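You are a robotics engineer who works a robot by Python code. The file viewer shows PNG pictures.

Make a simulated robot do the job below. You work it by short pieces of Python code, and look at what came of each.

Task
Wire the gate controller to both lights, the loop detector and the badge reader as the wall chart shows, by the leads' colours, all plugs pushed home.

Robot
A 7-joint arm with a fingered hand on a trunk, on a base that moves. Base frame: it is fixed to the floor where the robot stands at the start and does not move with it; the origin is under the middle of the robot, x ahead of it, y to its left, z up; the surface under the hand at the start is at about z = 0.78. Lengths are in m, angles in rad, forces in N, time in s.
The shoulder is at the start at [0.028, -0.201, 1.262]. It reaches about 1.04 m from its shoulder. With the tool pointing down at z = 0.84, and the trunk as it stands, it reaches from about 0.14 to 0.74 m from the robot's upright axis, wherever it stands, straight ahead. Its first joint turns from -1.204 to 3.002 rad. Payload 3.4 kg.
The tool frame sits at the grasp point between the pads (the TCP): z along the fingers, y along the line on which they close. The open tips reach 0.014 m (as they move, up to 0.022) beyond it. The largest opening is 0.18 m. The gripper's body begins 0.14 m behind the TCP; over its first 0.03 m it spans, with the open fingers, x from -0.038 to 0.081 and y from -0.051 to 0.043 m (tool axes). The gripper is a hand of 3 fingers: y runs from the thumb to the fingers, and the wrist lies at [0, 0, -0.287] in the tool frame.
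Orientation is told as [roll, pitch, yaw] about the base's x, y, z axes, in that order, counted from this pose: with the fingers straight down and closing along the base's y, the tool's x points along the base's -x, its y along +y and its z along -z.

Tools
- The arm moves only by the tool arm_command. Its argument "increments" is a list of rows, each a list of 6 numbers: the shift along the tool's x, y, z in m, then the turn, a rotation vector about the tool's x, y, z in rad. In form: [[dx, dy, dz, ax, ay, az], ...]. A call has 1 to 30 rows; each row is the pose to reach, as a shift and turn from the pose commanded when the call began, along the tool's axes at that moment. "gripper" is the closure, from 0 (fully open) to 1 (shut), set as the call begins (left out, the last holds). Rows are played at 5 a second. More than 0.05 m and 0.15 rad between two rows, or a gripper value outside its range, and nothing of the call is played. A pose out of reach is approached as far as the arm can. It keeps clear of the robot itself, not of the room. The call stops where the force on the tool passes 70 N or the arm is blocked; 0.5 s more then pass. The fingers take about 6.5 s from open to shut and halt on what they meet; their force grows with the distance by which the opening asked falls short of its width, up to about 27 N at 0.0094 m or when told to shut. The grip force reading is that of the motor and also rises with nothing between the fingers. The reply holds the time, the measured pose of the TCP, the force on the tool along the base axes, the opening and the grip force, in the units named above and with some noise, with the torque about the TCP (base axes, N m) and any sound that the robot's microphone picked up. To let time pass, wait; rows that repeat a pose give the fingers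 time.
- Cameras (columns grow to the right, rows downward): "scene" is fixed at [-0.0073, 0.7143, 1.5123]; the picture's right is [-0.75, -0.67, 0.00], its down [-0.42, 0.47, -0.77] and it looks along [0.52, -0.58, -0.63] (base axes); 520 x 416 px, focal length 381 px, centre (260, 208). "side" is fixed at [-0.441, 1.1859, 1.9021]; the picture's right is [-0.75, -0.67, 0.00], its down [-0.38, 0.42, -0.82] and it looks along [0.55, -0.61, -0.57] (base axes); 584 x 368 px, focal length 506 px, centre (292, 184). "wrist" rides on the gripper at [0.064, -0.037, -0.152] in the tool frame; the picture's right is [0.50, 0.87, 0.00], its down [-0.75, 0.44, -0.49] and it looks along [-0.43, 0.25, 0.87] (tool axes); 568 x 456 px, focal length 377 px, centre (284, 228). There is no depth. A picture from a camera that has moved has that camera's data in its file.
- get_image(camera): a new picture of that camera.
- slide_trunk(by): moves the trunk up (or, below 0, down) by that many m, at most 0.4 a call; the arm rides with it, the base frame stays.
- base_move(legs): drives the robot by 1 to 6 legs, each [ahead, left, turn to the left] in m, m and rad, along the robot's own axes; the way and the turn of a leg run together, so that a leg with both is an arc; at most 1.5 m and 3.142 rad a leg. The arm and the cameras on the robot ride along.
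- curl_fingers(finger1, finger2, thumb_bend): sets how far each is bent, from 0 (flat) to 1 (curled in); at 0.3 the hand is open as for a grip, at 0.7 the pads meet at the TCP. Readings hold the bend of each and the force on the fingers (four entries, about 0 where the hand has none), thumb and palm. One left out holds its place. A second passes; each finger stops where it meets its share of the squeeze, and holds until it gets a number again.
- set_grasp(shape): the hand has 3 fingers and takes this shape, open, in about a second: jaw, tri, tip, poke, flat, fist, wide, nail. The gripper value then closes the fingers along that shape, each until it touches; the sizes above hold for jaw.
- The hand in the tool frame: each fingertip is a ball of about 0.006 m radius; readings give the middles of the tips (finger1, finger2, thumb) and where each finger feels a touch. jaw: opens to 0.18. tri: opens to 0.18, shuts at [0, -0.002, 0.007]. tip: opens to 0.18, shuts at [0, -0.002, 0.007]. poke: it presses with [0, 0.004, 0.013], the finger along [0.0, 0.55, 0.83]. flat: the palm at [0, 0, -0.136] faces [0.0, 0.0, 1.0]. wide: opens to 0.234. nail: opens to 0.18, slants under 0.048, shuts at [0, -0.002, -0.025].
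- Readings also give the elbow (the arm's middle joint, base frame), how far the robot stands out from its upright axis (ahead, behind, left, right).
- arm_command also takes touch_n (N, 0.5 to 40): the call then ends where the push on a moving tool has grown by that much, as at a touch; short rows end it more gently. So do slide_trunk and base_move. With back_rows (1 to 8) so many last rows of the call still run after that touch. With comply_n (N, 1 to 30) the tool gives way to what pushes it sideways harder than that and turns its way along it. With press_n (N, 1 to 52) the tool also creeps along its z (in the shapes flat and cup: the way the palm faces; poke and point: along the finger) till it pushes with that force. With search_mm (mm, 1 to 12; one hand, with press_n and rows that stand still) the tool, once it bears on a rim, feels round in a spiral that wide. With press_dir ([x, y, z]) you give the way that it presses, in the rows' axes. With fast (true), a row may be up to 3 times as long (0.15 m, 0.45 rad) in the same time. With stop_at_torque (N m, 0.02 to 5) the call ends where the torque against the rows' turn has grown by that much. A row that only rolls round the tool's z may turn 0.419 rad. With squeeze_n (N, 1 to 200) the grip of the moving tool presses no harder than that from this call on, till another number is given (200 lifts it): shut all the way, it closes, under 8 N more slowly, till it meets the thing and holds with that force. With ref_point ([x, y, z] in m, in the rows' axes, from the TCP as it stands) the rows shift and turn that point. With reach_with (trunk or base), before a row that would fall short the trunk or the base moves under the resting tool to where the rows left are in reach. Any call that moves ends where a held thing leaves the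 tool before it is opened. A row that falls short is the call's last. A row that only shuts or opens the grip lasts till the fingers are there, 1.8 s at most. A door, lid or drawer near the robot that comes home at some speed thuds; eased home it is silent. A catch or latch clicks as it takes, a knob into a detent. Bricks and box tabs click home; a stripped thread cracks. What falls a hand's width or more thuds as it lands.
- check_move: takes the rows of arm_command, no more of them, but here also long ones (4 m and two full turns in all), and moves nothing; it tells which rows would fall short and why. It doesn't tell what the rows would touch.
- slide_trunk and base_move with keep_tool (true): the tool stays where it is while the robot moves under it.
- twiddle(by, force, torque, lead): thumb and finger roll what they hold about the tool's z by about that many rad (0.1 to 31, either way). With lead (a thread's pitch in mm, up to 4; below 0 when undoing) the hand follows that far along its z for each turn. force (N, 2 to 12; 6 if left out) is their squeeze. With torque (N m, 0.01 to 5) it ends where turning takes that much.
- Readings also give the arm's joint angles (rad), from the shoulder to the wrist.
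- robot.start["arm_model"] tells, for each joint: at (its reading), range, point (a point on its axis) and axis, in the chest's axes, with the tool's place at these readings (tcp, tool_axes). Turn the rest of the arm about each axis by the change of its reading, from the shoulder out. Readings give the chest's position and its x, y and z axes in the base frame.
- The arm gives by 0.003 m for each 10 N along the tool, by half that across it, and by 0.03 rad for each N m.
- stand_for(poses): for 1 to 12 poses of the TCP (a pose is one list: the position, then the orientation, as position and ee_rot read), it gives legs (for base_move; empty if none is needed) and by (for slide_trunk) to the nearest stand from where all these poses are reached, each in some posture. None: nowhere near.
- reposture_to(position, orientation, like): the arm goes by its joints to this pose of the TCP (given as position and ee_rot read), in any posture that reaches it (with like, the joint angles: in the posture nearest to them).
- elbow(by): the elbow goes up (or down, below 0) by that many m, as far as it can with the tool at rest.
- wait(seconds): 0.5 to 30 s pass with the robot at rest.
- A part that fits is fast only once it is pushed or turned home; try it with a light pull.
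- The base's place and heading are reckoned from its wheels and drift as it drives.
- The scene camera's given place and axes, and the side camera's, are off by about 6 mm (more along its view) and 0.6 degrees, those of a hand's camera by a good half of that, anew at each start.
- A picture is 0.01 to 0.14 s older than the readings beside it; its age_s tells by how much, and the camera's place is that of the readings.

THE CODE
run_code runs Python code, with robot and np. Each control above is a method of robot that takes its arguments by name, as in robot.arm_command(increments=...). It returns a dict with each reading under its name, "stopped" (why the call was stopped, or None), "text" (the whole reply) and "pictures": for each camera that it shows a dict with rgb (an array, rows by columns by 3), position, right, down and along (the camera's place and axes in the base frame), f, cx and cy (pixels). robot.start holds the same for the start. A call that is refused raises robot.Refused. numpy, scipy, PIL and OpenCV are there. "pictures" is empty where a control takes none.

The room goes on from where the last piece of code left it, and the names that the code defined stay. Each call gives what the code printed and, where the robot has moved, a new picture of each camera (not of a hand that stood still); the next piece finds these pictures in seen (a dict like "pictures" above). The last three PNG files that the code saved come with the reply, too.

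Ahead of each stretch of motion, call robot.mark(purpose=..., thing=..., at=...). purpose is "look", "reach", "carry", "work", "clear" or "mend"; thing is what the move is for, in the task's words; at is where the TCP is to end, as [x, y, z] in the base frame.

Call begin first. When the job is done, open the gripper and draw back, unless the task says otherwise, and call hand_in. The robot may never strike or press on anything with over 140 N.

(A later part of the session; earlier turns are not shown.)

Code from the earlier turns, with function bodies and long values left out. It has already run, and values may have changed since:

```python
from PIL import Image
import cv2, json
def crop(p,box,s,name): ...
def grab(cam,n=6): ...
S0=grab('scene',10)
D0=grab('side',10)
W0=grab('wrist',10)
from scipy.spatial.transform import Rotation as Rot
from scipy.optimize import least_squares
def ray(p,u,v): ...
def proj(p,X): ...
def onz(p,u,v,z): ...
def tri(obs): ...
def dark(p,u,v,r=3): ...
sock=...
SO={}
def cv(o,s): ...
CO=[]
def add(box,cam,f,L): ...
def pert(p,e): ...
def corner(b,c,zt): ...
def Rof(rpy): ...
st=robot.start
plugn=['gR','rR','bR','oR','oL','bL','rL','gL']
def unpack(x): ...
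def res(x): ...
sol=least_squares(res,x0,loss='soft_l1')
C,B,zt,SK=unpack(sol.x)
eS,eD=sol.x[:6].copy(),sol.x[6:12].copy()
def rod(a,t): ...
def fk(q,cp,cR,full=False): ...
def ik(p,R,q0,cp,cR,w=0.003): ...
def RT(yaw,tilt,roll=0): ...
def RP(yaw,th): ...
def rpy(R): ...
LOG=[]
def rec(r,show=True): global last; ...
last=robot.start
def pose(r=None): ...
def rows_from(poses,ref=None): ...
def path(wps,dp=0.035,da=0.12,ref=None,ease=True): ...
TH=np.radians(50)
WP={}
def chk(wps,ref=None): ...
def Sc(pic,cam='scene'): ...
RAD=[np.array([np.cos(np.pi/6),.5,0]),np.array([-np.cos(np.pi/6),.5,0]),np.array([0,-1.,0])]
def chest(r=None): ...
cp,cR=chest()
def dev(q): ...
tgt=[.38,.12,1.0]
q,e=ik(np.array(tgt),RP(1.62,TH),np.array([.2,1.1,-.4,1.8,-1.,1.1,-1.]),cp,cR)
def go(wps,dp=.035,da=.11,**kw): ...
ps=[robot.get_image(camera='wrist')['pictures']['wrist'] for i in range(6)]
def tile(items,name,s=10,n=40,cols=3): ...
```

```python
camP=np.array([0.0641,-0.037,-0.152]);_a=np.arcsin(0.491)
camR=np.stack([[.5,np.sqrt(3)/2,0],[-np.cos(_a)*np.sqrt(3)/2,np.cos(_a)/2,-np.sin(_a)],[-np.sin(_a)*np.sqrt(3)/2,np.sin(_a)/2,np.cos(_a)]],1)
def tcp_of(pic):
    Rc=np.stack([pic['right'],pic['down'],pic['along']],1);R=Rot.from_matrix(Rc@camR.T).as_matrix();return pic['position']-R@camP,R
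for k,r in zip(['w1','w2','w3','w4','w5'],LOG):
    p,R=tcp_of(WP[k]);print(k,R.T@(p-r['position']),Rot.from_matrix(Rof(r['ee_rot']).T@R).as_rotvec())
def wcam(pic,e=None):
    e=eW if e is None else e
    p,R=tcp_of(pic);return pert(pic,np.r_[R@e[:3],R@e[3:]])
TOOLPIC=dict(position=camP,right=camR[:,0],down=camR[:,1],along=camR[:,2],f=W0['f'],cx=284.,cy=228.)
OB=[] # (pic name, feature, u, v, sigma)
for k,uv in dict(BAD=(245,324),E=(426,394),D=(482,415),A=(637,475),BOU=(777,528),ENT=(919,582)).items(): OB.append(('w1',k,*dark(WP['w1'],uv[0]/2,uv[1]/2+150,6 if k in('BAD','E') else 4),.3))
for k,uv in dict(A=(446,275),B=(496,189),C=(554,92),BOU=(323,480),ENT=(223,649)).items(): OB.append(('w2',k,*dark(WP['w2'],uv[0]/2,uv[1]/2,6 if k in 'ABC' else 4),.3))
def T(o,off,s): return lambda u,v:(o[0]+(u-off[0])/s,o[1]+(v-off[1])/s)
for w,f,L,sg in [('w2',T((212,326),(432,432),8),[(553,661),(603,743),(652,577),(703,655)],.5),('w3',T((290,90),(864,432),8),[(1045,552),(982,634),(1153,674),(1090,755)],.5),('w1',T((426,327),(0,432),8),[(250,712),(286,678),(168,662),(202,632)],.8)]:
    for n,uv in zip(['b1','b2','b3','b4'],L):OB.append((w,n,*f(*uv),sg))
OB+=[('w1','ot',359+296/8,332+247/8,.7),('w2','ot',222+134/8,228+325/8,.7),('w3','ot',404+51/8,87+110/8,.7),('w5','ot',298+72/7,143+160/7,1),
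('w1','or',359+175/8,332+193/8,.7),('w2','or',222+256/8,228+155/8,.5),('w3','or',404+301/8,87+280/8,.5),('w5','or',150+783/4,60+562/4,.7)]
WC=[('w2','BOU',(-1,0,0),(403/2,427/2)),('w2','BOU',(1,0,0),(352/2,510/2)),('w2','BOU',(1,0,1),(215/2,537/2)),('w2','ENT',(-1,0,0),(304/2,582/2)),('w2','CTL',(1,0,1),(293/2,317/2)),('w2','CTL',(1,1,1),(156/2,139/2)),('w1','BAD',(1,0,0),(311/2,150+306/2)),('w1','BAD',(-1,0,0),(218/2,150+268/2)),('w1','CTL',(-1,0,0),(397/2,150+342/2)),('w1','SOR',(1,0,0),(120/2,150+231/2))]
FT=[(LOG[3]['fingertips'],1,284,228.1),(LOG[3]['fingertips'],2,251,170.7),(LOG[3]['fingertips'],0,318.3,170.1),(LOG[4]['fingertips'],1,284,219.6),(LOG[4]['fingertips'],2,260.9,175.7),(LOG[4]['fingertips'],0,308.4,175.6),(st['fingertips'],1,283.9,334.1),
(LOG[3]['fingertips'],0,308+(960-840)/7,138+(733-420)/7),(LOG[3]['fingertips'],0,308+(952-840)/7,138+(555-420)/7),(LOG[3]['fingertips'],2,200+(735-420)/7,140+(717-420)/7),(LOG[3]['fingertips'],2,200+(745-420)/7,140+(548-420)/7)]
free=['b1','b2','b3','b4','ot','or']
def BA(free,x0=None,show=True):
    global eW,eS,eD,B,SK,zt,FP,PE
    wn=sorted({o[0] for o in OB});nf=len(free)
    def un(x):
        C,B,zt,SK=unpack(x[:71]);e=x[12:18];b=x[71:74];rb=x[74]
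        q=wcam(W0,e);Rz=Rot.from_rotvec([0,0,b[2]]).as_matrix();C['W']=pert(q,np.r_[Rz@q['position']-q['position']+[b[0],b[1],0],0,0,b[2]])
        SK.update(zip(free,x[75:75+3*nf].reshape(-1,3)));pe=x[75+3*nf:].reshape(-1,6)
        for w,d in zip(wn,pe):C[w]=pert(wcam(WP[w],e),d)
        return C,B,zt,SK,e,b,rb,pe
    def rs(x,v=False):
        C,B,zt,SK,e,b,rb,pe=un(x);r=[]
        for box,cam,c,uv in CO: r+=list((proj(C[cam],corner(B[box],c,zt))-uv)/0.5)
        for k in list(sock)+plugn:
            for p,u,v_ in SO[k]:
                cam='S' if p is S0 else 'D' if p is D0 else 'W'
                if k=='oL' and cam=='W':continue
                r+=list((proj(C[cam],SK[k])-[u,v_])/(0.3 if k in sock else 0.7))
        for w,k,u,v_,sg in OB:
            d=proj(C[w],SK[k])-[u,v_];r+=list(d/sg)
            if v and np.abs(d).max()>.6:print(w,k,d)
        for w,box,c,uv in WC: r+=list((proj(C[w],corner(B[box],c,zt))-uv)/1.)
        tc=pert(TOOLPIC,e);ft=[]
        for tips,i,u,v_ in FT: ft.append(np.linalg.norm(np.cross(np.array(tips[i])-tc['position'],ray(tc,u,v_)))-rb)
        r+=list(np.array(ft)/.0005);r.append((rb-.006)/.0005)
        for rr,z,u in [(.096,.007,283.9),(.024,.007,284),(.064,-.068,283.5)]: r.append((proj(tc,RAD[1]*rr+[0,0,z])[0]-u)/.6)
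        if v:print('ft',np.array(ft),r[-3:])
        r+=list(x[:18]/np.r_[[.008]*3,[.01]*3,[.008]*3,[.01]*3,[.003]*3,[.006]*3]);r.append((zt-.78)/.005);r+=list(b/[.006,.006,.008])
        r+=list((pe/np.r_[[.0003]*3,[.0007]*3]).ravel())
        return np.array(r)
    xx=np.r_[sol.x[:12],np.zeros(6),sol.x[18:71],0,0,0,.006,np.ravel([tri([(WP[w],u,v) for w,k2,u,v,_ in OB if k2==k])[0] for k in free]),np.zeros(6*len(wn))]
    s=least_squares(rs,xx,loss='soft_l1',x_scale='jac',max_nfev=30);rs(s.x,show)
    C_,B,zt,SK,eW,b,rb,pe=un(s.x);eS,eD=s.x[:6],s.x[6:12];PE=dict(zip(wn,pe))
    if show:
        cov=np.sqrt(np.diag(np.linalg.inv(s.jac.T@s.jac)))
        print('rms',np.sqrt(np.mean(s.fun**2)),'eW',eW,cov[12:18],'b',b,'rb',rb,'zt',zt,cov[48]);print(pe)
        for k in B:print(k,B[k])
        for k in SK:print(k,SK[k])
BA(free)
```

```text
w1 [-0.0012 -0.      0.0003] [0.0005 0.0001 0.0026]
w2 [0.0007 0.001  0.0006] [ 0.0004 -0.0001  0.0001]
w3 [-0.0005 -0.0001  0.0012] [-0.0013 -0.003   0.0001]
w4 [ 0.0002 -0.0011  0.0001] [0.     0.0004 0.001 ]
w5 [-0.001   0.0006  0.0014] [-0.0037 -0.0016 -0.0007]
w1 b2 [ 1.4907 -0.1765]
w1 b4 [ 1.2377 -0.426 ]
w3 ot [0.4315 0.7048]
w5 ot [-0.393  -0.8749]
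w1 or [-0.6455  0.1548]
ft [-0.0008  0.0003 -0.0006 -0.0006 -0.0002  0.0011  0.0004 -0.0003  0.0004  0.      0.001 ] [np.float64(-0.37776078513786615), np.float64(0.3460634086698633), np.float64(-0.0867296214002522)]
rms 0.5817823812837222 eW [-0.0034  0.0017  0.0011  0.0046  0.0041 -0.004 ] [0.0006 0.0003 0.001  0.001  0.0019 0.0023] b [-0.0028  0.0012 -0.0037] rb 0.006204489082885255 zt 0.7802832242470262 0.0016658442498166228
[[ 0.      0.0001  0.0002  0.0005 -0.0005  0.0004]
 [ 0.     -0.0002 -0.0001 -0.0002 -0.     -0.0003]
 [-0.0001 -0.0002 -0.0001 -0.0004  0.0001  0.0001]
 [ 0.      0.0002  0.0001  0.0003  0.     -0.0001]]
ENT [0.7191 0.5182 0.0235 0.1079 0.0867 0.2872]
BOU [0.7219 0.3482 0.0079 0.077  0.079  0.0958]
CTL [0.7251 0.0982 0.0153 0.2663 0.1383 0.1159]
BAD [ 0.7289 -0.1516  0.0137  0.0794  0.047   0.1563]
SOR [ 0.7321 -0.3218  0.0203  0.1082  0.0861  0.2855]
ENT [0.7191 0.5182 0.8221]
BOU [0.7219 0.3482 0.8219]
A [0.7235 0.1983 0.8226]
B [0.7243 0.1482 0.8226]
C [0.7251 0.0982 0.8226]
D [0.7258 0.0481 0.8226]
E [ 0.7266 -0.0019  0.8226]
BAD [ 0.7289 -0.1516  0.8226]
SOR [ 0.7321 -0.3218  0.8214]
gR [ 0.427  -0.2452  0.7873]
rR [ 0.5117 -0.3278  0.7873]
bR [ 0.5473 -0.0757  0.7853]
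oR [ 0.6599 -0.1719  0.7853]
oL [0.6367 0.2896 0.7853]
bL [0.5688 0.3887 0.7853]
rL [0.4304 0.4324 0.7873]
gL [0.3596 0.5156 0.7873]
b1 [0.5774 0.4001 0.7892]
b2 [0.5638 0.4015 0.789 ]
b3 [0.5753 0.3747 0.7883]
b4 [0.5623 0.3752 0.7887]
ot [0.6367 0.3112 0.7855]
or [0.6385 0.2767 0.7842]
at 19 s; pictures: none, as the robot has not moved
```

```python
from scipy import ndimage as ndi
def chroma(pic,col):
    f=pic['f32'] if 'f32' in pic else pic['rgb'].astype(float);r,g,b=f[...,0],f[...,1],f[...,2];s=r+g+b+30
    return {'o':(r-g)/s/.26-.1,'r':(r-g)/s/.42-.05,'g':(g-np.maximum(r,b))/s/.25+.08,'b':(b-g)/s/.2+.15,'t':np.minimum(g-r,b-r)/s/.13*(np.abs(b-g)/s<.05)}[col]
def edges(pic,col,thr=.5,margin=2):
    m=ndi.gaussian_filter(chroma(pic,col),.5)-thr;fing=ndi.binary_dilation(ndi.binary_opening(chroma(pic,'t')>.4,iterations=2),iterations=margin+2)
    out=[]
    i,j=np.nonzero(m[:,:-1]*m[:,1:]<0);out.append(np.c_[j+.5+m[i,j]/(m[i,j]-m[i,j+1]),i+.5])
    i,j=np.nonzero(m[:-1]*m[1:]<0);out.append(np.c_[j+.5,i+.5+m[i,j]/(m[i,j]-m[i+1,j])])
    E=np.vstack(out);return E[~fing[E[:,1].astype(int),E[:,0].astype(int)]]
_t=np.linspace(0,2*np.pi,32,endpoint=False)
def cyl(x0,r0,x1,r1): return np.vstack([np.c_[np.full(32,x),r*np.cos(_t),r*np.sin(_t)] for x,r in((x0,r0),(x1,r1))])
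def boxp(x0,x1,w,h): return np.array([[x,y*w/2,z*h/2] for x in(x0,x1) for y in(-1,1) for z in(-1,1)])
# plug frame: origin at the middle of the body's front face, x toward the tip
DIM={'o':dict(L=.025,r=.0055,pl=.0095,pr=.00275,sl=.012,s0=.004,s1=.0028,cr=.002),
     'r':dict(L=.025,r=.0075,pl=.030,pr=.0032,sl=.012,s0=.005,s1=.003,cr=.002),
     'b':dict(L=.025,w=.015,h=.010,pl=.012,pw=.012,ph=.008,sl=.012,s0=.004,s1=.0028,cr=.002)}
DIM['g']=DIM['r']
def parts(d):
    body=boxp(-d['L'],0,d['w'],d['h']) if 'w' in d else cyl(-d['L'],d['r'],0,d['r'])
    pin=boxp(0,d['pl'],d['pw'],d['ph']) if 'w' in d else cyl(0,d['pr'],d['pl'],d['pr'])
    return [body,cyl(-d['L'],d['s0'],-d['L']-d['sl'],d['s1']),pin]
def PR(yaw,pitch=0,roll=0): return Rot.from_euler('ZYX',[yaw,-pitch,roll]).as_matrix()
from scipy.spatial import ConvexHull
def hull(cam,V,o,R):
    u=proj(cam,o+V@R.T);return u[ConvexHull(u).vertices]
def sdist(H,E):
    a=H;b=np.roll(H,-1,0);e=b-a;w=E[:,None]-a[None];t=np.clip((w*e).sum(2)/(e*e).sum(1),0,1)
    d=np.linalg.norm(w-t[...,None]*e,axis=2).min(1);ins=((e[None,:,0]*w[...,1]-e[None,:,1]*w[...,0])>=0).all(1);return np.where(ins,-d,d)
def sd_plug(cam,d,o,R,E): return np.min([sdist(hull(cam,V,o,R),E) for V in parts(d)[:2]],0)
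def fitplug(cams,col,x0,sig,fd=(),pts=(),near=(8,4,2.5),thr=.5,extra=None):
    # x: x,y,z,yaw,pitch,roll ; pts: (cam index, point in plug frame, u, v, sigma)
    x0=np.array(x0,float);x=np.r_[x0,0,[DIM[col][k] for k in fd]];EE=[edges(c,col,thr) for c in cams]
    def dd(x): return {**DIM[col],**dict(zip(fd,x[7:]))}
    for nr in near:
        ES=[]
        for c,E in zip(cams,EE):
            d=dd(x);R=PR(*x[3:6]);a,b=proj(c,x[:3]),proj(c,x[:3]-R[:,0]*(d['L']+d['sl']*.9))
            E=E[np.linalg.norm(E-(a+b)/2,axis=1)<90]
            ES.append(E[(np.abs(sd_plug(c,d,x[:3],R,E))<nr)&((E-b)@(a-b)>0)] if len(E) else E)
        def f(x):
            R=PR(*x[3:6]);r=[(sd_plug(c,dd(x),x[:3],R,E)-x[6])/.5 for c,E in zip(cams,ES) if len(E)]
            r+=[(proj(cams[i],x[:3]+R@np.array(q))-[u,v])/s for i,q,u,v,s in pts]
            if extra is not None:r.append(extra(x[:3],R))
            return np.concatenate(r)
        def g(x):
            r=f(x);return np.r_[np.sign(r)*np.sqrt(2*(np.sqrt(1+r*r)-1)),(x[:6]-x0)/sig,x[6]/.15,(x[7:]-[DIM[col][k] for k in fd])/.003]
        s=least_squares(g,x,x_scale=np.r_[[.001]*3,[.03]*3,.3,[.001]*len(fd)],diff_step=None);x=s.x
    print('fit',x[:6],'bias',round(x[6],2),dict(zip(fd,np.round(x[7:],4))),'n',[len(E) for E in ES],'rms',round(np.sqrt(np.mean(f(x)**2))*.5,2),'sd',np.sqrt(np.diag(np.linalg.inv(s.jac.T@s.jac)))[:6])
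    return x[:6],dd(x)
def overlay(cams,d,x,name='a.png',s=6,n=110,marks=(),ctr=None):
    ims=[]
    for c in cams:
        R=PR(*x[3:6]);u0,v0=(proj(c,x[:3]-R[:,0]*.008 if ctr is None else ctr)-n/2).astype(int)
        im=np.array(Image.fromarray(c['rgb']).crop((u0,v0,u0+n,v0+n)).resize((n*s,n*s),Image.BICUBIC))
        for V in parts(d): cv2.polylines(im,[np.round((hull(c,V,x[:3],R)-[u0,v0])*s-.5).astype(np.int32)],True,(255,0,255),1)
        for m in marks: cv2.drawMarker(im,tuple(int(a) for a in np.round((proj(c,m)-[u0,v0])*s-.5)),(255,255,0),0,9,1)
        cv2.putText(im,f'{u0},{v0} x{s}',(3,14),0,.5,(0,0,0),1);ims.append(im)
    Image.fromarray(np.hstack(ims)).save(name)
cams=[wcam(WP[k]) for k in('w2','w3','w5')]
xo,d=fitplug(cams,'o',[.637,.3017,.785,1.62,0,0],[.01,.01,.01,.3,.1,.01],fd=('L','r','s0','s1'))
p5,R5=tcp_of(WP['w5'])
overlay(cams,d,xo,s=5,n=90,marks=p5+np.array(last['fingertips'])@R5.T);print(p5,rpy(R5))
```

```text
fit [ 0.6372  0.3043  0.7841  1.6166 -0.0266  0.0002] bias -0.56 {'L': np.float64(0.0281), 'r': np.float64(0.0061), 's0': np.float64(0.005), 's1': np.float64(0.003)} n [95, 136, 76] rms 0.31 sd [0.0001 0.0002 0.0003 0.0027 0.0099 0.01  ]
[0.6377 0.2699 0.84  ] [-0.8763  0.0015 -3.0923]
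at 19 s; pictures: a.png
```

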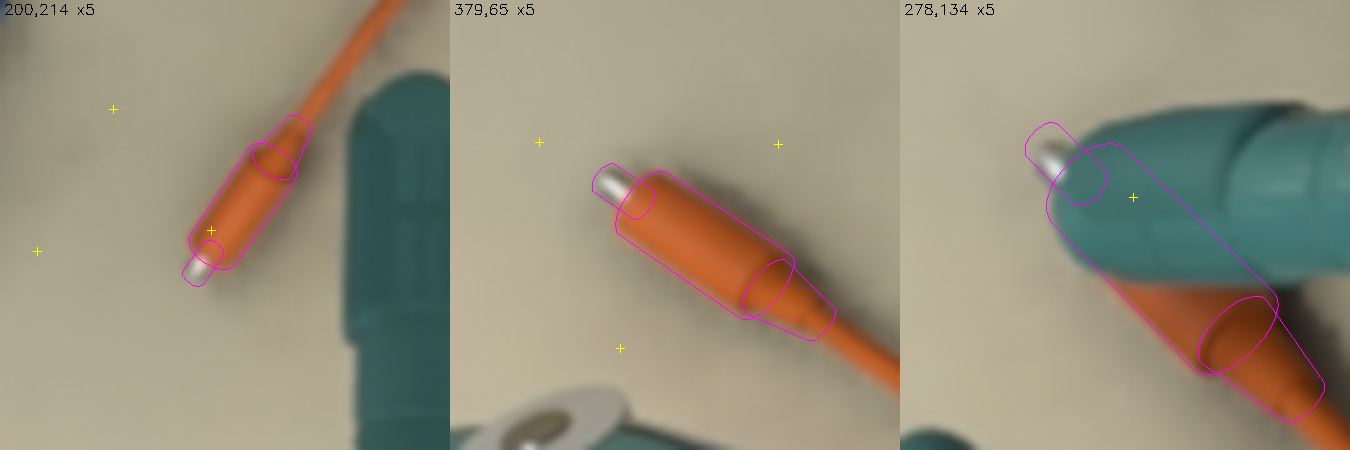

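```python
DIM['o'].update(L=.0275,r=.0059,s0=.0048,s1=.0028,pl=.0085)
def pose(r=None):
    return tcp_of(robot.get_image(camera='wrist')['pictures']['wrist'])
def rec(r,show=True):
    global last
    last=r;LOG.append(r);p,R=pose();r['p'],r['R']=p,R
    if show:
        print('TCP',p,rpy(R),{k:r[k] for k in r if k not in('p','R','position','ee_rot','pictures','text','chest axes','stands out','chest position','trunk travel left (down, up)','shape','arm_model','robot x, y, heading',"joints allow a turn about the tool's z of")})
    return r
def pinch_tool(hw): 
    r=(hw+.0062)/np.cos(np.pi/6);return np.array([0,r/2,.0073])
def grasp_pose(x,hw,back,z,th=None):
    R=RP(x[3],th or TH);c=x[:3]-back*np.array([np.cos(x[3]),np.sin(x[3]),0]);c[2]=z
    return c-R@pinch_tool(hw),R
ZT=.779
gp,gR=grasp_pose(xo,.0059,.0195,ZT+.0062);print(gp)
robot.mark(purpose='reach',thing='left plug of the orange lead',at=[float(a) for a in gp])
ps=path([(gp+[0,0,.008],gR)],dp=.006,ease=False)+[(gp+[0,0,dz],gR) for dz in np.arange(.006,-.0035,-.001)]
r=rec(robot.arm_command(increments=rows_from(ps),gripper=0.88,touch_n=2.5))
WP['g1']=grab('wrist',8)
overlay([wcam(WP['g1'])],DIM['o'],xo,s=7,n=140,marks=r['p']+np.array(last['fingertips'])@r['R'].T);print(r['p']+np.array(last['fingertips'])@r['R'].T)
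```

```text
[0.6382 0.2837 0.7952]
TCP [0.639  0.285  0.7966] [-0.8759  0.0029 -3.0949] {'stopped': "stopped in row 15: the force on the tool changed by as much as was asked; the commanded pose now lies on the row's line, as far along as the tool got", 't': 22.4, 'wrist_force': [-0.1, -0.7, 3.3], 'moment': [0.0, 0.0, 0.03], 'gripper_width': 0.0208, 'grasp_force': 0.0, 'bend': [0.66, 0.65, 0.65], 'finger forces': [1.5, 1.3, 0.0, 0.1, 0.0, 0.0], 'fingertips': [[0.0153, 0.0078, 0.0063], [-0.0147, 0.0085, 0.0059], [0.0006, -0.0168, 0.0071]], 'touch': [[0.0125, 0.0101, 0.0155], [-0.0131, 0.0106, 0.0149], None], 'joint angles': [0.833, 0.396, -0.778, 0.826, -1.457, 1.311, -1.618], 'elbow': [0.3045, -0.0272, 1.0277], 'stopped in row 15': "the force on the tool changed by as much as was asked; the commanded pose now lies on the row's line, as far along as the tool got"}
[[0.6543 0.2856 0.7866]
 [0.6244 0.2834 0.7862]
 [0.6388 0.3012 0.8049]]
at 22 s; pictures: scene, wrist, side, a.png
```

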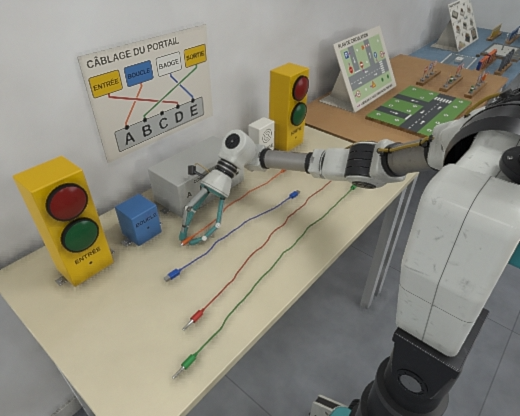

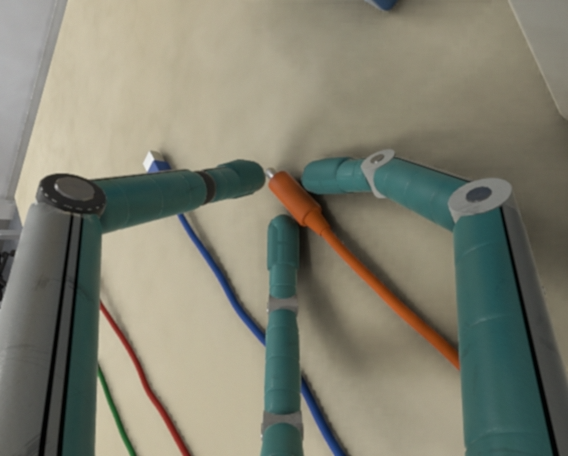

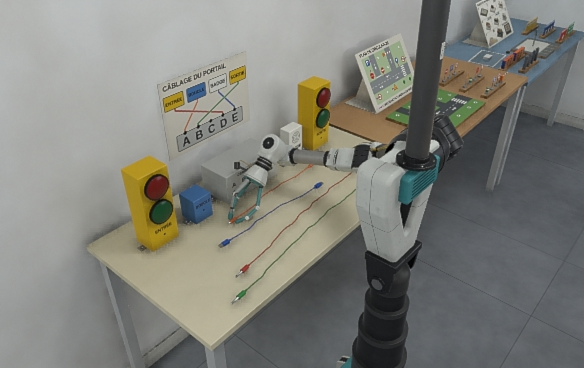

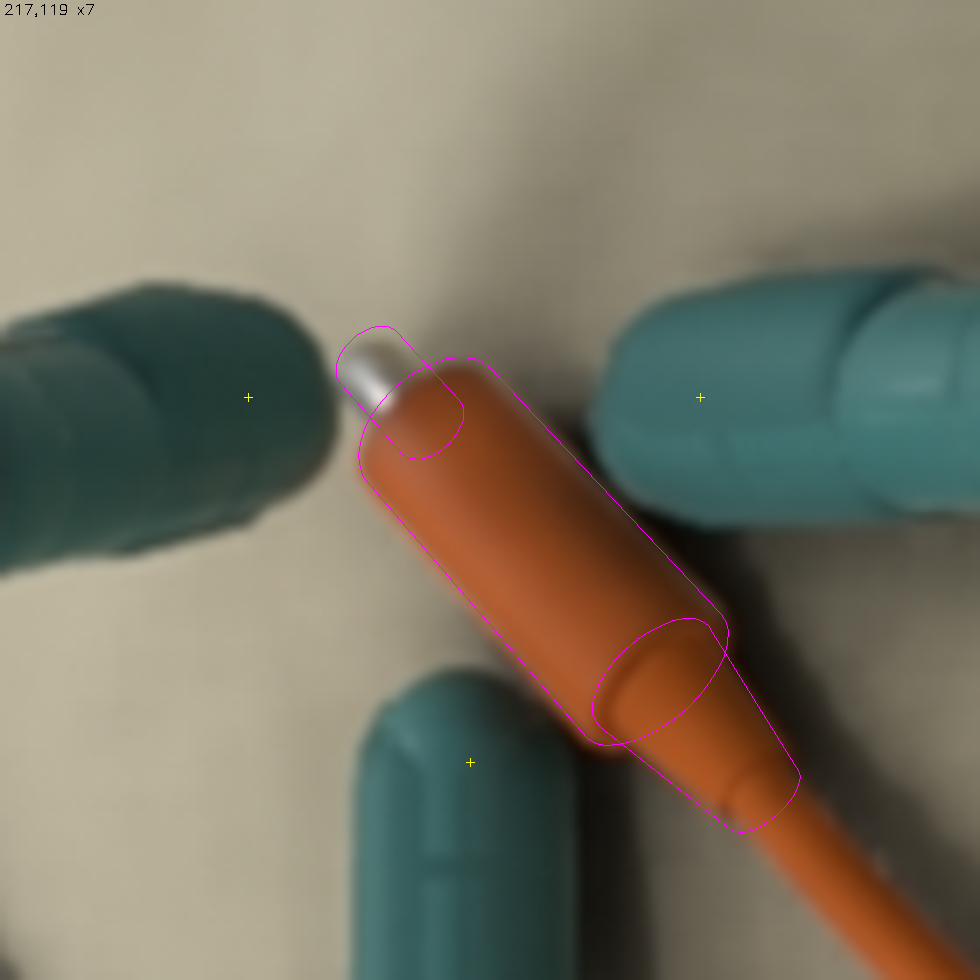

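```python
def rel(ds,**kw):
    p,R=pose();rows=[[float(a) for a in np.r_[R.T@np.array(d[:3],float),R.T@np.array(d[3:] if len(d)>3 else [0,0,0],float)]] for d in ds]
    return rec(robot.arm_command(increments=rows,**kw))
def tipsw(): return last['p']+np.array(last['fingertips'])@last['R'].T
d=np.array([-.001,-.0022,-.002])
rel([d*[1,1,0],d*[1,1,.6],d],gripper=0.915);print(tipsw())
rec(robot.curl_fingers(finger1=0.72,finger2=0.72));print(tipsw())
WP['g2']=grab('wrist',8)
overlay([wcam(WP['g2'])],DIM['o'],xo,s=7,n=140,marks=tipsw())
```

```text
TCP [0.6392 0.2827 0.7956] [-0.876   0.0032 -3.0957] {'stopped': None, 't': 23.6, 'wrist_force': [-0.2, 0.5, 3.5], 'moment': [0.0, 0.01, 0.03], 'gripper_width': 0.0155, 'grasp_force': 0.0, 'bend': [0.67, 0.67, 0.66], 'finger forces': [2.0, 1.9, 0.1, 0.0, 0.0, 0.0], 'fingertips': [[0.0126, 0.0064, 0.0072], [-0.0131, 0.006, 0.0063], [-0.0005, -0.0135, 0.0074]], 'touch': [[0.0104, 0.0097, 0.0141], [-0.0104, 0.0093, 0.0133], None], 'joint angles': [0.831, 0.4, -0.777, 0.822, -1.454, 1.312, -1.625], 'elbow': [0.3038, -0.0294, 1.0262]}
[[0.6518 0.2847 0.7861]
 [0.6261 0.2831 0.7869]
 [0.638  0.2969 0.8012]]
TCP [0.6379 0.2818 0.7945] [-0.8742  0.0005 -3.094 ] {'stopped': None, 't': 24.6, 'wrist_force': [1.4, 0.6, 0.6], 'mean force': [-0.06, 0.13, 0.9], 'moment': [-0.01, 0.01, 0.02], 'gripper_width': 0.0041, 'grasp_force': 7.1, 'bend': [0.69, 0.69, 0.66], 'finger forces': [7.2, 7.0, 0.0, 0.0, 0.0, 0.0], 'fingertips': [[0.0095, 0.002, 0.0069], [-0.0101, 0.0023, 0.0069], [-0.0005, -0.0135, 0.0074]], 'touch': [[0.006, 0.0032, 0.0077], [-0.0062, 0.0035, 0.0085], None], 'joint angles': [0.829, 0.4, -0.778, 0.822, -1.456, 1.311, -1.625], 'elbow': [0.3038, -0.0294, 1.0262]}
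[[0.6472 0.2863 0.7885]
 [0.6276 0.2851 0.7883]
 [0.6367 0.2961 0.8001]]
at 25 s; pictures: scene, wrist, side, a.png
```

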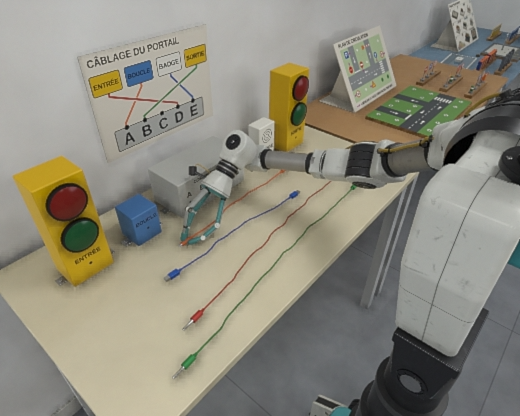

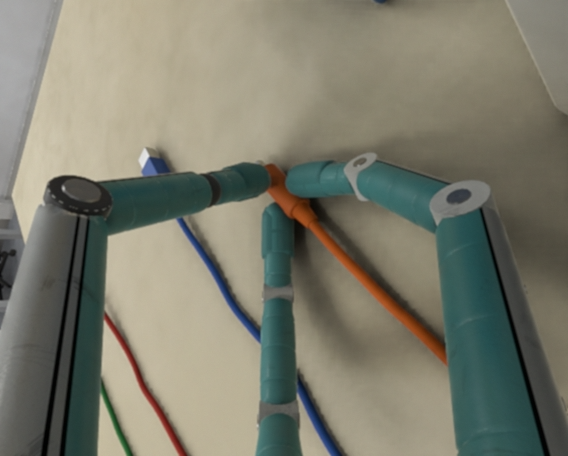

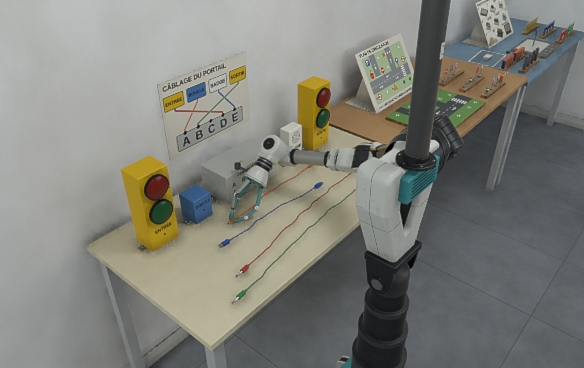

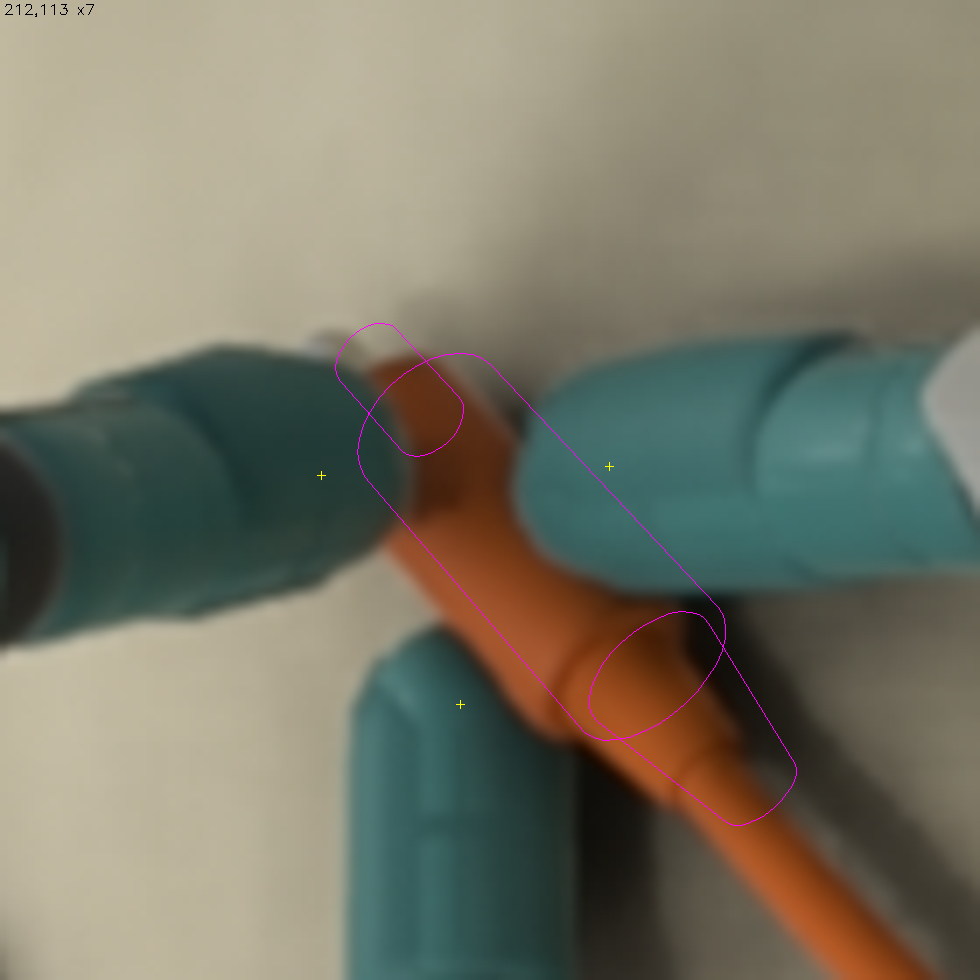

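```python
rec(robot.curl_fingers(thumb_bend=0.69));print(tipsw())
WP['g3']=grab('wrist',8)
def touchw(): return [None if t is None else last['p']+last['R']@np.array(t) for t in last['touch']]
print(touchw())
tw=tipsw();mid=(tw[0]+tw[1])/2
x,_=fitplug([wcam(WP['g3'])],'o',xo+[0,0,.002,0,0,0],[.005,.005,.005,.2,.2,.001],extra=lambda o,R:np.array([((mid-o)@R[:,1])/.0003]))
overlay([wcam(WP['g3'])],DIM['o'],x,s=7,n=140,marks=tipsw())
```

```text
TCP [0.638  0.2816 0.7944] [-0.8744  0.0004 -3.0941] {'stopped': None, 't': 26.0, 'wrist_force': [-0.8, 0.0, -0.4], 'mean force': [-0.35, -0.08, 0.26], 'moment': [0.01, 0.0, 0.0], 'gripper_width': 0.0008, 'grasp_force': 6.7, 'bend': [0.69, 0.68, 0.67], 'finger forces': [7.1, 6.9, 0.0, 0.0, 0.0, 0.1], 'fingertips': [[0.0092, 0.0029, 0.0072], [-0.0098, 0.0033, 0.0072], [0.0002, -0.0091, 0.0063]], 'touch': [[0.0048, 0.0035, 0.0081], [-0.0062, 0.004, 0.0077], None], 'joint angles': [0.829, 0.4, -0.777, 0.822, -1.456, 1.311, -1.625], 'elbow': [0.3038, -0.0294, 1.0262]}
[[0.647  0.2857 0.7875]
 [0.6281 0.2846 0.7872]
 [0.6377 0.2923 0.7973]]
[array([0.6426, 0.2858, 0.7865]), array([0.6317, 0.2847, 0.7864]), None]
fit [0.6366 0.3025 0.7878 1.6099 0.0511 0.0002] bias -0.22 {} n [101] rms 0.87 sd [0.0003 0.0005 0.0006 0.012  0.0247 0.001 ]
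at 26 s; pictures: scene, wrist, side, a.png
```

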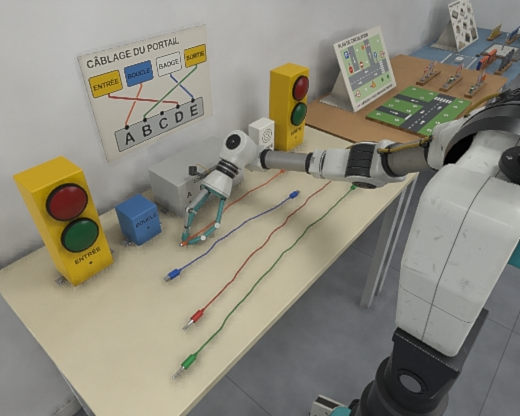

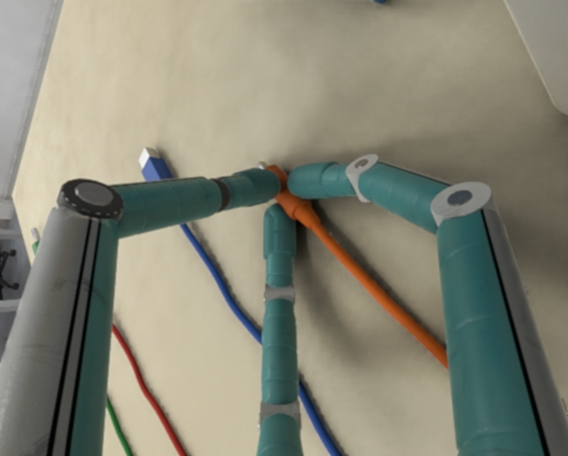

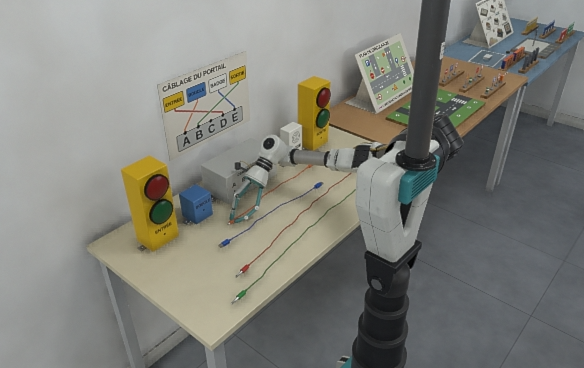

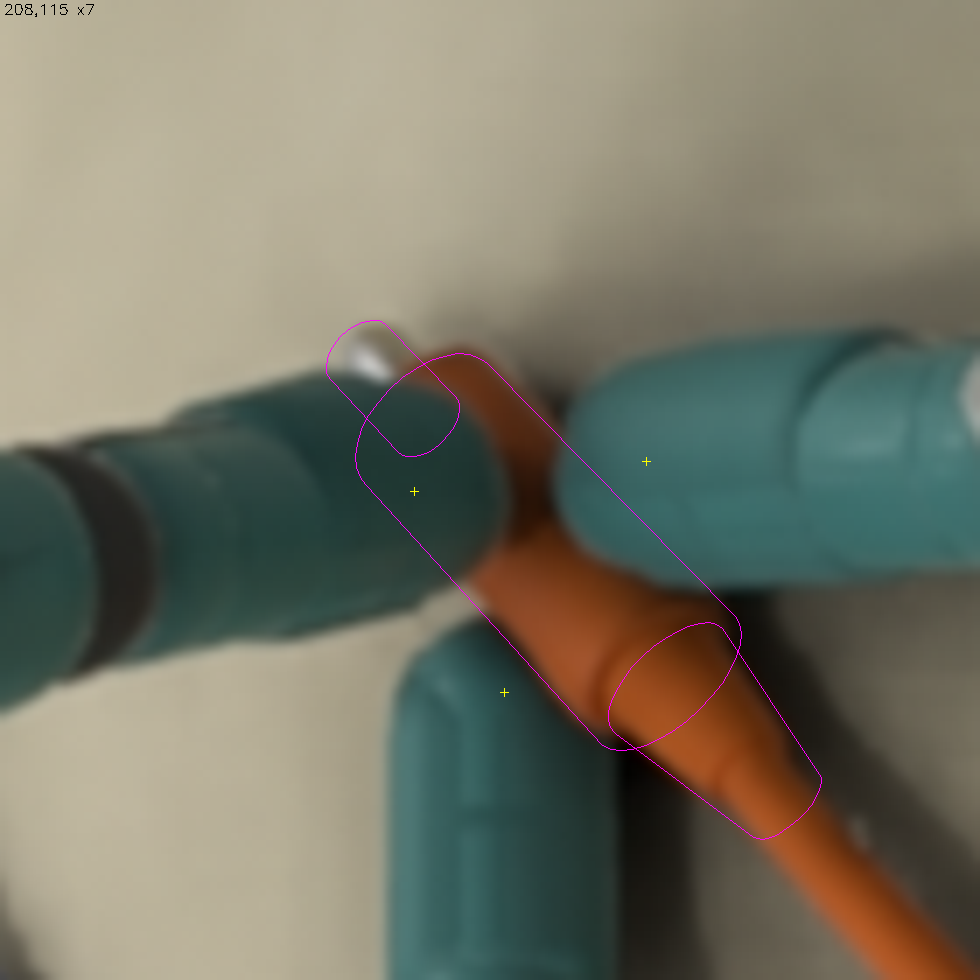

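```python
rec(robot.curl_fingers(thumb_bend=0.705));print(tipsw(),touchw())
WP['g4']=grab('wrist',8)
overlay([wcam(WP['g4'])],DIM['o'],x,s=7,n=140,marks=tipsw())
```

```text
TCP [0.6383 0.282  0.7964] [-0.8756  0.0027 -3.0949] {'stopped': None, 't': 26.9, 'wrist_force': [0.3, 0.3, 4.3], 'mean force': [0.0, -0.12, 1.63], 'moment': [0.07, 0.03, 0.02], 'gripper_width': 0.0, 'grasp_force': 7.8, 'bend': [0.69, 0.68, 0.7], 'finger forces': [5.6, 5.8, 0.1, 0.1, 4.7, 0.0], 'fingertips': [[0.0096, 0.0039, 0.0071], [-0.0098, 0.0033, 0.0072], [0.0, -0.0059, 0.0082]], 'touch': [[0.0048, 0.0046, 0.0085], [-0.0061, 0.0039, 0.0083], [0.0003, -0.0026, 0.0117]], 'joint angles': [0.829, 0.4, -0.777, 0.824, -1.454, 1.312, -1.625], 'elbow': [0.3017, -0.0292, 1.0235]}
[[0.6477 0.2854 0.7889]
 [0.6283 0.285  0.7893]
 [0.6378 0.2921 0.7957]] [array([0.6429, 0.2858, 0.7875]), array([0.632 , 0.2856, 0.7881]), array([0.6381, 0.2927, 0.791 ])]
at 27 s; pictures: scene, wrist, side, a.png
```

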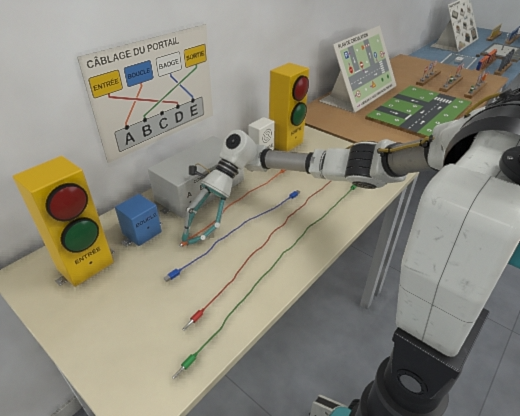

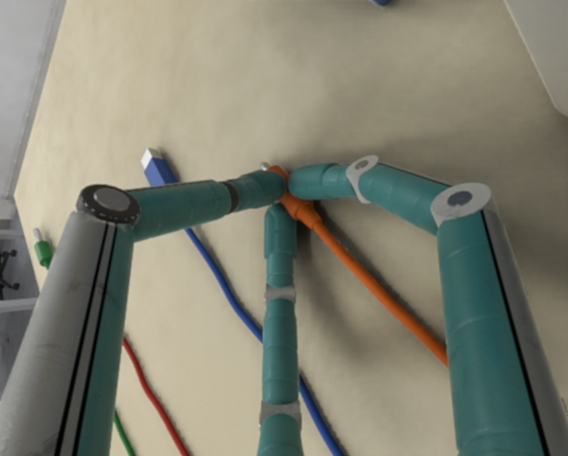

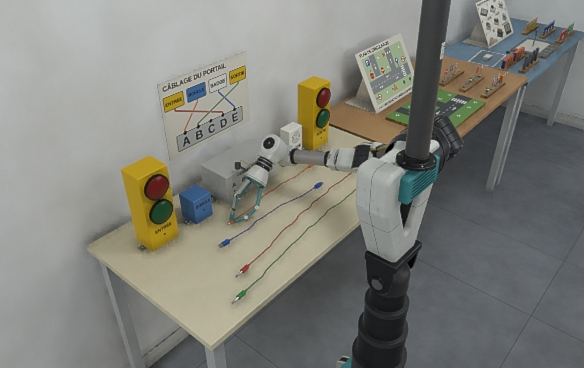

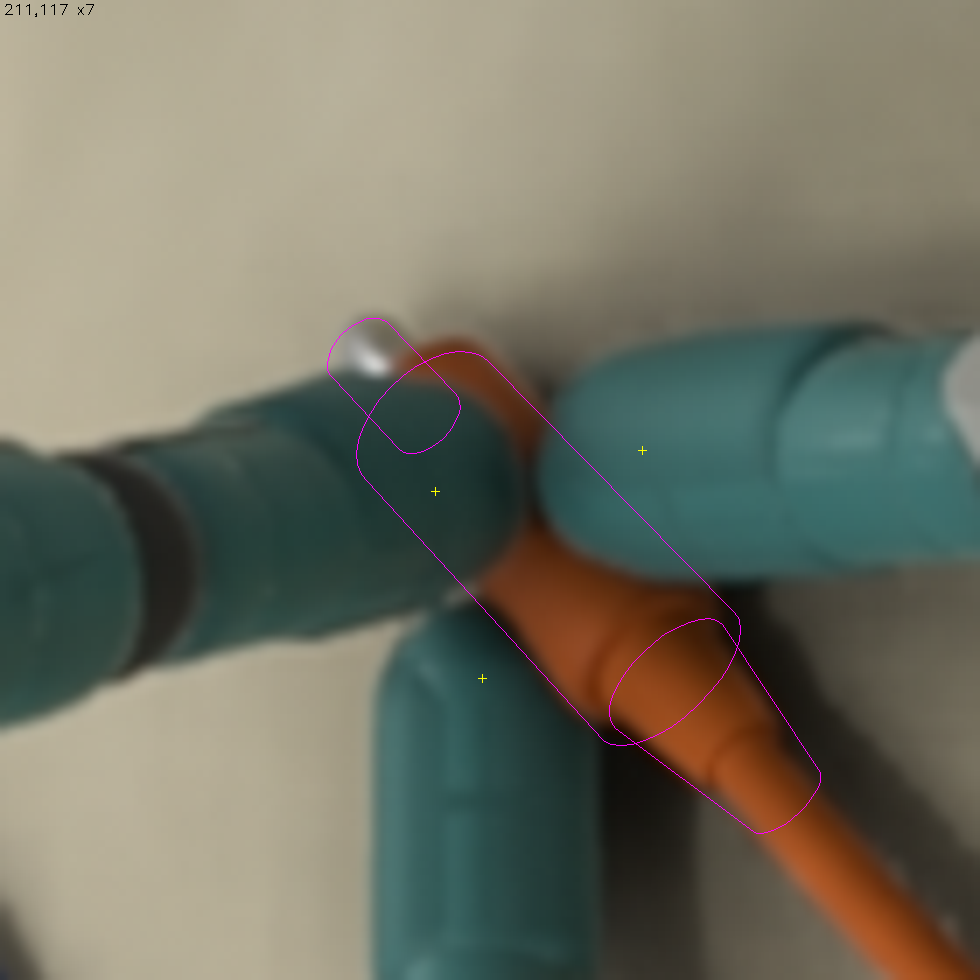

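```python
def bright(pic,g=.55):
    q=dict(pic);q['rgb']=(255*(pic['f32']/255)**g).astype(np.uint8);return q
def chroma(pic,col):
    f=pic['f32'] if 'f32' in pic else pic['rgb'].astype(float);r,g,b=f[...,0],f[...,1],f[...,2];s=r+g+b+6
    return {'o':((r-g)/s-.02)/.27,'r':((r-g)/s-.02)/.46,'g':((g-np.maximum(r,b))/s+.02)/.29,'b':((b-g)/s+.04)/.25,'t':np.minimum(g-r,b-r)/s/.13*(np.abs(b-g)/s<.05)}[col]
ims=[]
for k in('g1','g3','g4'):
    c=bright(WP[k]);u0,v0,n,s=245,150,90,5
    im=np.array(Image.fromarray(c['rgb']).crop((u0,v0,u0+n,v0+n)).resize((n*s,n*s),Image.BICUBIC));im2=im.copy()
    for e in edges(WP[k],'o'):cv2.circle(im2,tuple(int(a) for a in (e-[u0,v0])*s),1,(0,0,255),-1)
    ims.append(np.vstack([im,im2]))
Image.fromarray(np.hstack(ims)).save('a.png')
print(pose())
```

```text
(array([0.6383, 0.282 , 0.7964]), array([[ 0.9989,  0.032 , -0.0341],
       [ 0.0467, -0.6398,  0.7672],
       [ 0.0027, -0.7679, -0.6406]]))
at 27 s; pictures: a.png
```

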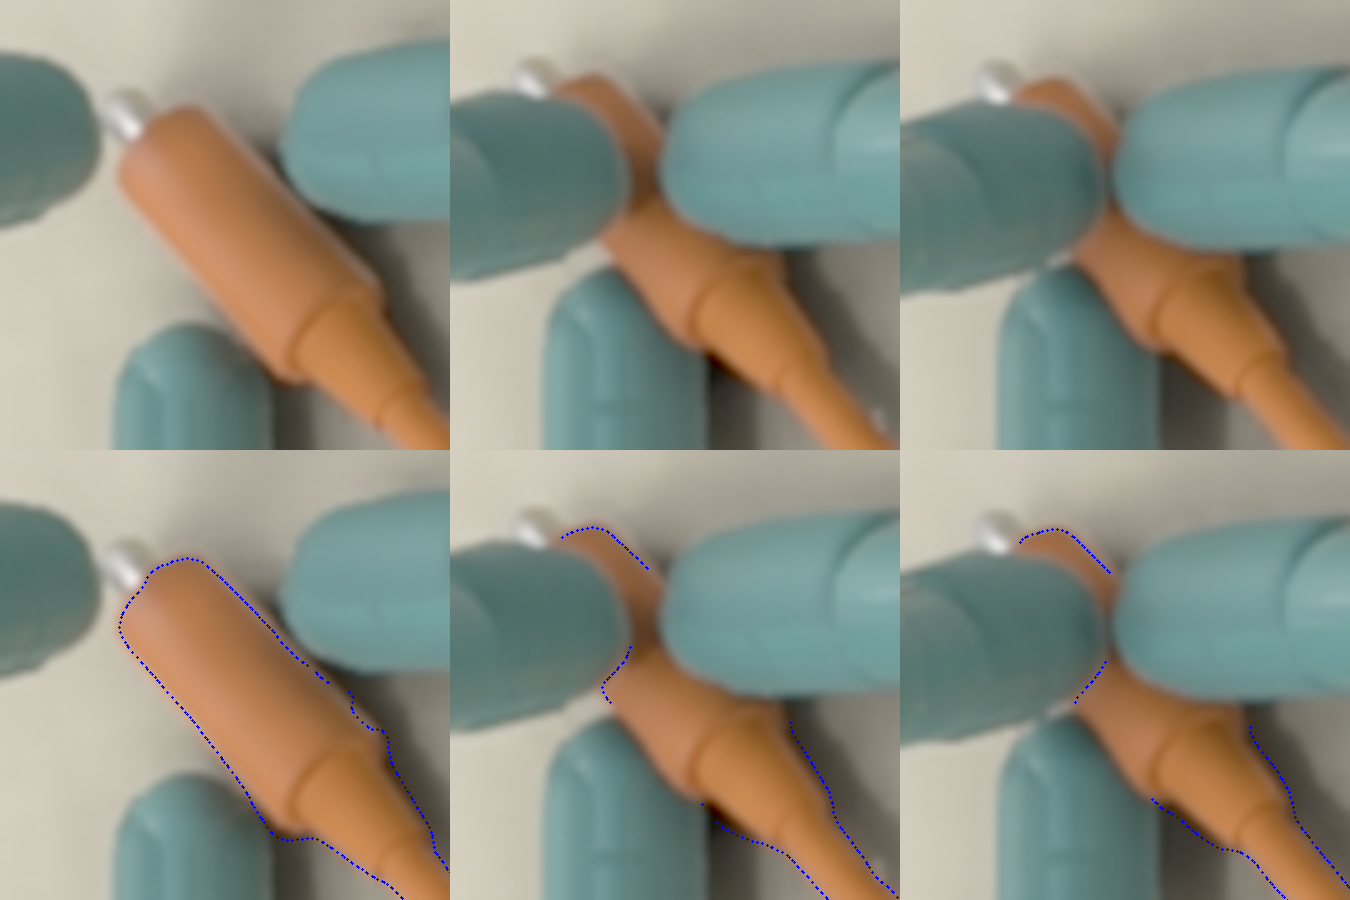

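```python
rec(robot.curl_fingers(thumb_bend=0.693))
p,R=pose()
FY=0.0155
Rs_=RP(FY,TH);nF=np.array([np.cos(FY),np.sin(FY),0]);lF=np.array([-np.sin(FY),np.cos(FY),0]);uZ=np.array([0,0,1.])
tgt=SK['BOU']-nF*(.030+.03)+[0,0,.009]
robot.mark(purpose='carry',thing='left plug of the orange lead, to the loop detector',at=[float(a) for a in tgt])
r=go([(p+[0,0,.02],R),(p+[-.005,.02,.045],RP(1.2,TH)),(tgt,Rs_)],dp=.008,da=.09)
WP['c1']=grab('wrist',8)
def zoom(pics,name='a.png',box=(225,130,345,250),s=5,g=.6,marks=()):
    ims=[]
    for c in pics:
        im=np.array(Image.fromarray(bright(c,g)['rgb']).crop(box).resize(((box[2]-box[0])*s,(box[3]-box[1])*s),Image.BICUBIC))
        for m in marks: cv2.drawMarker(im,tuple(int(a) for a in np.round((proj(wcam(c),m)-box[:2])*s-.5)),(255,0,0),0,9,1)
        ims.append(im)
    Image.fromarray(np.hstack(ims)).save(name)
zoom([WP['g4'],WP['c1']],box=(215,80,345,250),marks=[SK['BOU']])
```

```text
TCP [0.6398 0.2831 0.7944] [-0.875   0.0036 -3.0958] {'stopped': None, 't': 27.9, 'wrist_force': [0.5, 0.5, 1.8], 'mean force': [-0.1, -0.02, 2.23], 'moment': [0.02, -0.02, 0.0], 'gripper_width': 0.0012, 'grasp_force': 7.1, 'bend': [0.69, 0.68, 0.7], 'finger forces': [6.7, 6.5, 0.0, 0.0, 0.5, 0.0], 'fingertips': [[0.0091, 0.0032, 0.0073], [-0.0098, 0.0033, 0.0072], [0.0003, -0.0106, 0.0091]], 'touch': [[0.0045, 0.0042, 0.0085], [-0.0061, 0.004, 0.0085], [0.0007, -0.0051, 0.0119]], 'joint angles': [0.829, 0.4, -0.777, 0.822, -1.456, 1.311, -1.625], 'elbow': [0.3022, -0.0273, 1.0236]}
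TCP [0.6611 0.3472 0.8316] [-0.8715  0.0044  1.5836] {'stopped': None, 't': 32.9, 'wrist_force': [0.4, 0.4, -1.3], 'moment': [-0.01, -0.02, 0.0], 'gripper_width': 0.0012, 'grasp_force': 6.3, 'bend': [0.69, 0.68, 0.7], 'finger forces': [6.3, 6.1, 0.1, 0.1, 0.3, 0.0], 'fingertips': [[0.0089, 0.0036, 0.0074], [-0.0098, 0.0033, 0.0072], [0.0005, -0.0089, 0.0073]], 'touch': [[0.0047, 0.0053, 0.0077], [-0.0057, 0.0041, 0.0076], None], 'joint angles': [1.157, 0.339, -1.52, 1.663, -2.864, 1.339, 1.443], 'elbow': [0.3631, 0.0027, 1.106]}
at 33 s; pictures: scene, wrist, side, a.png
```

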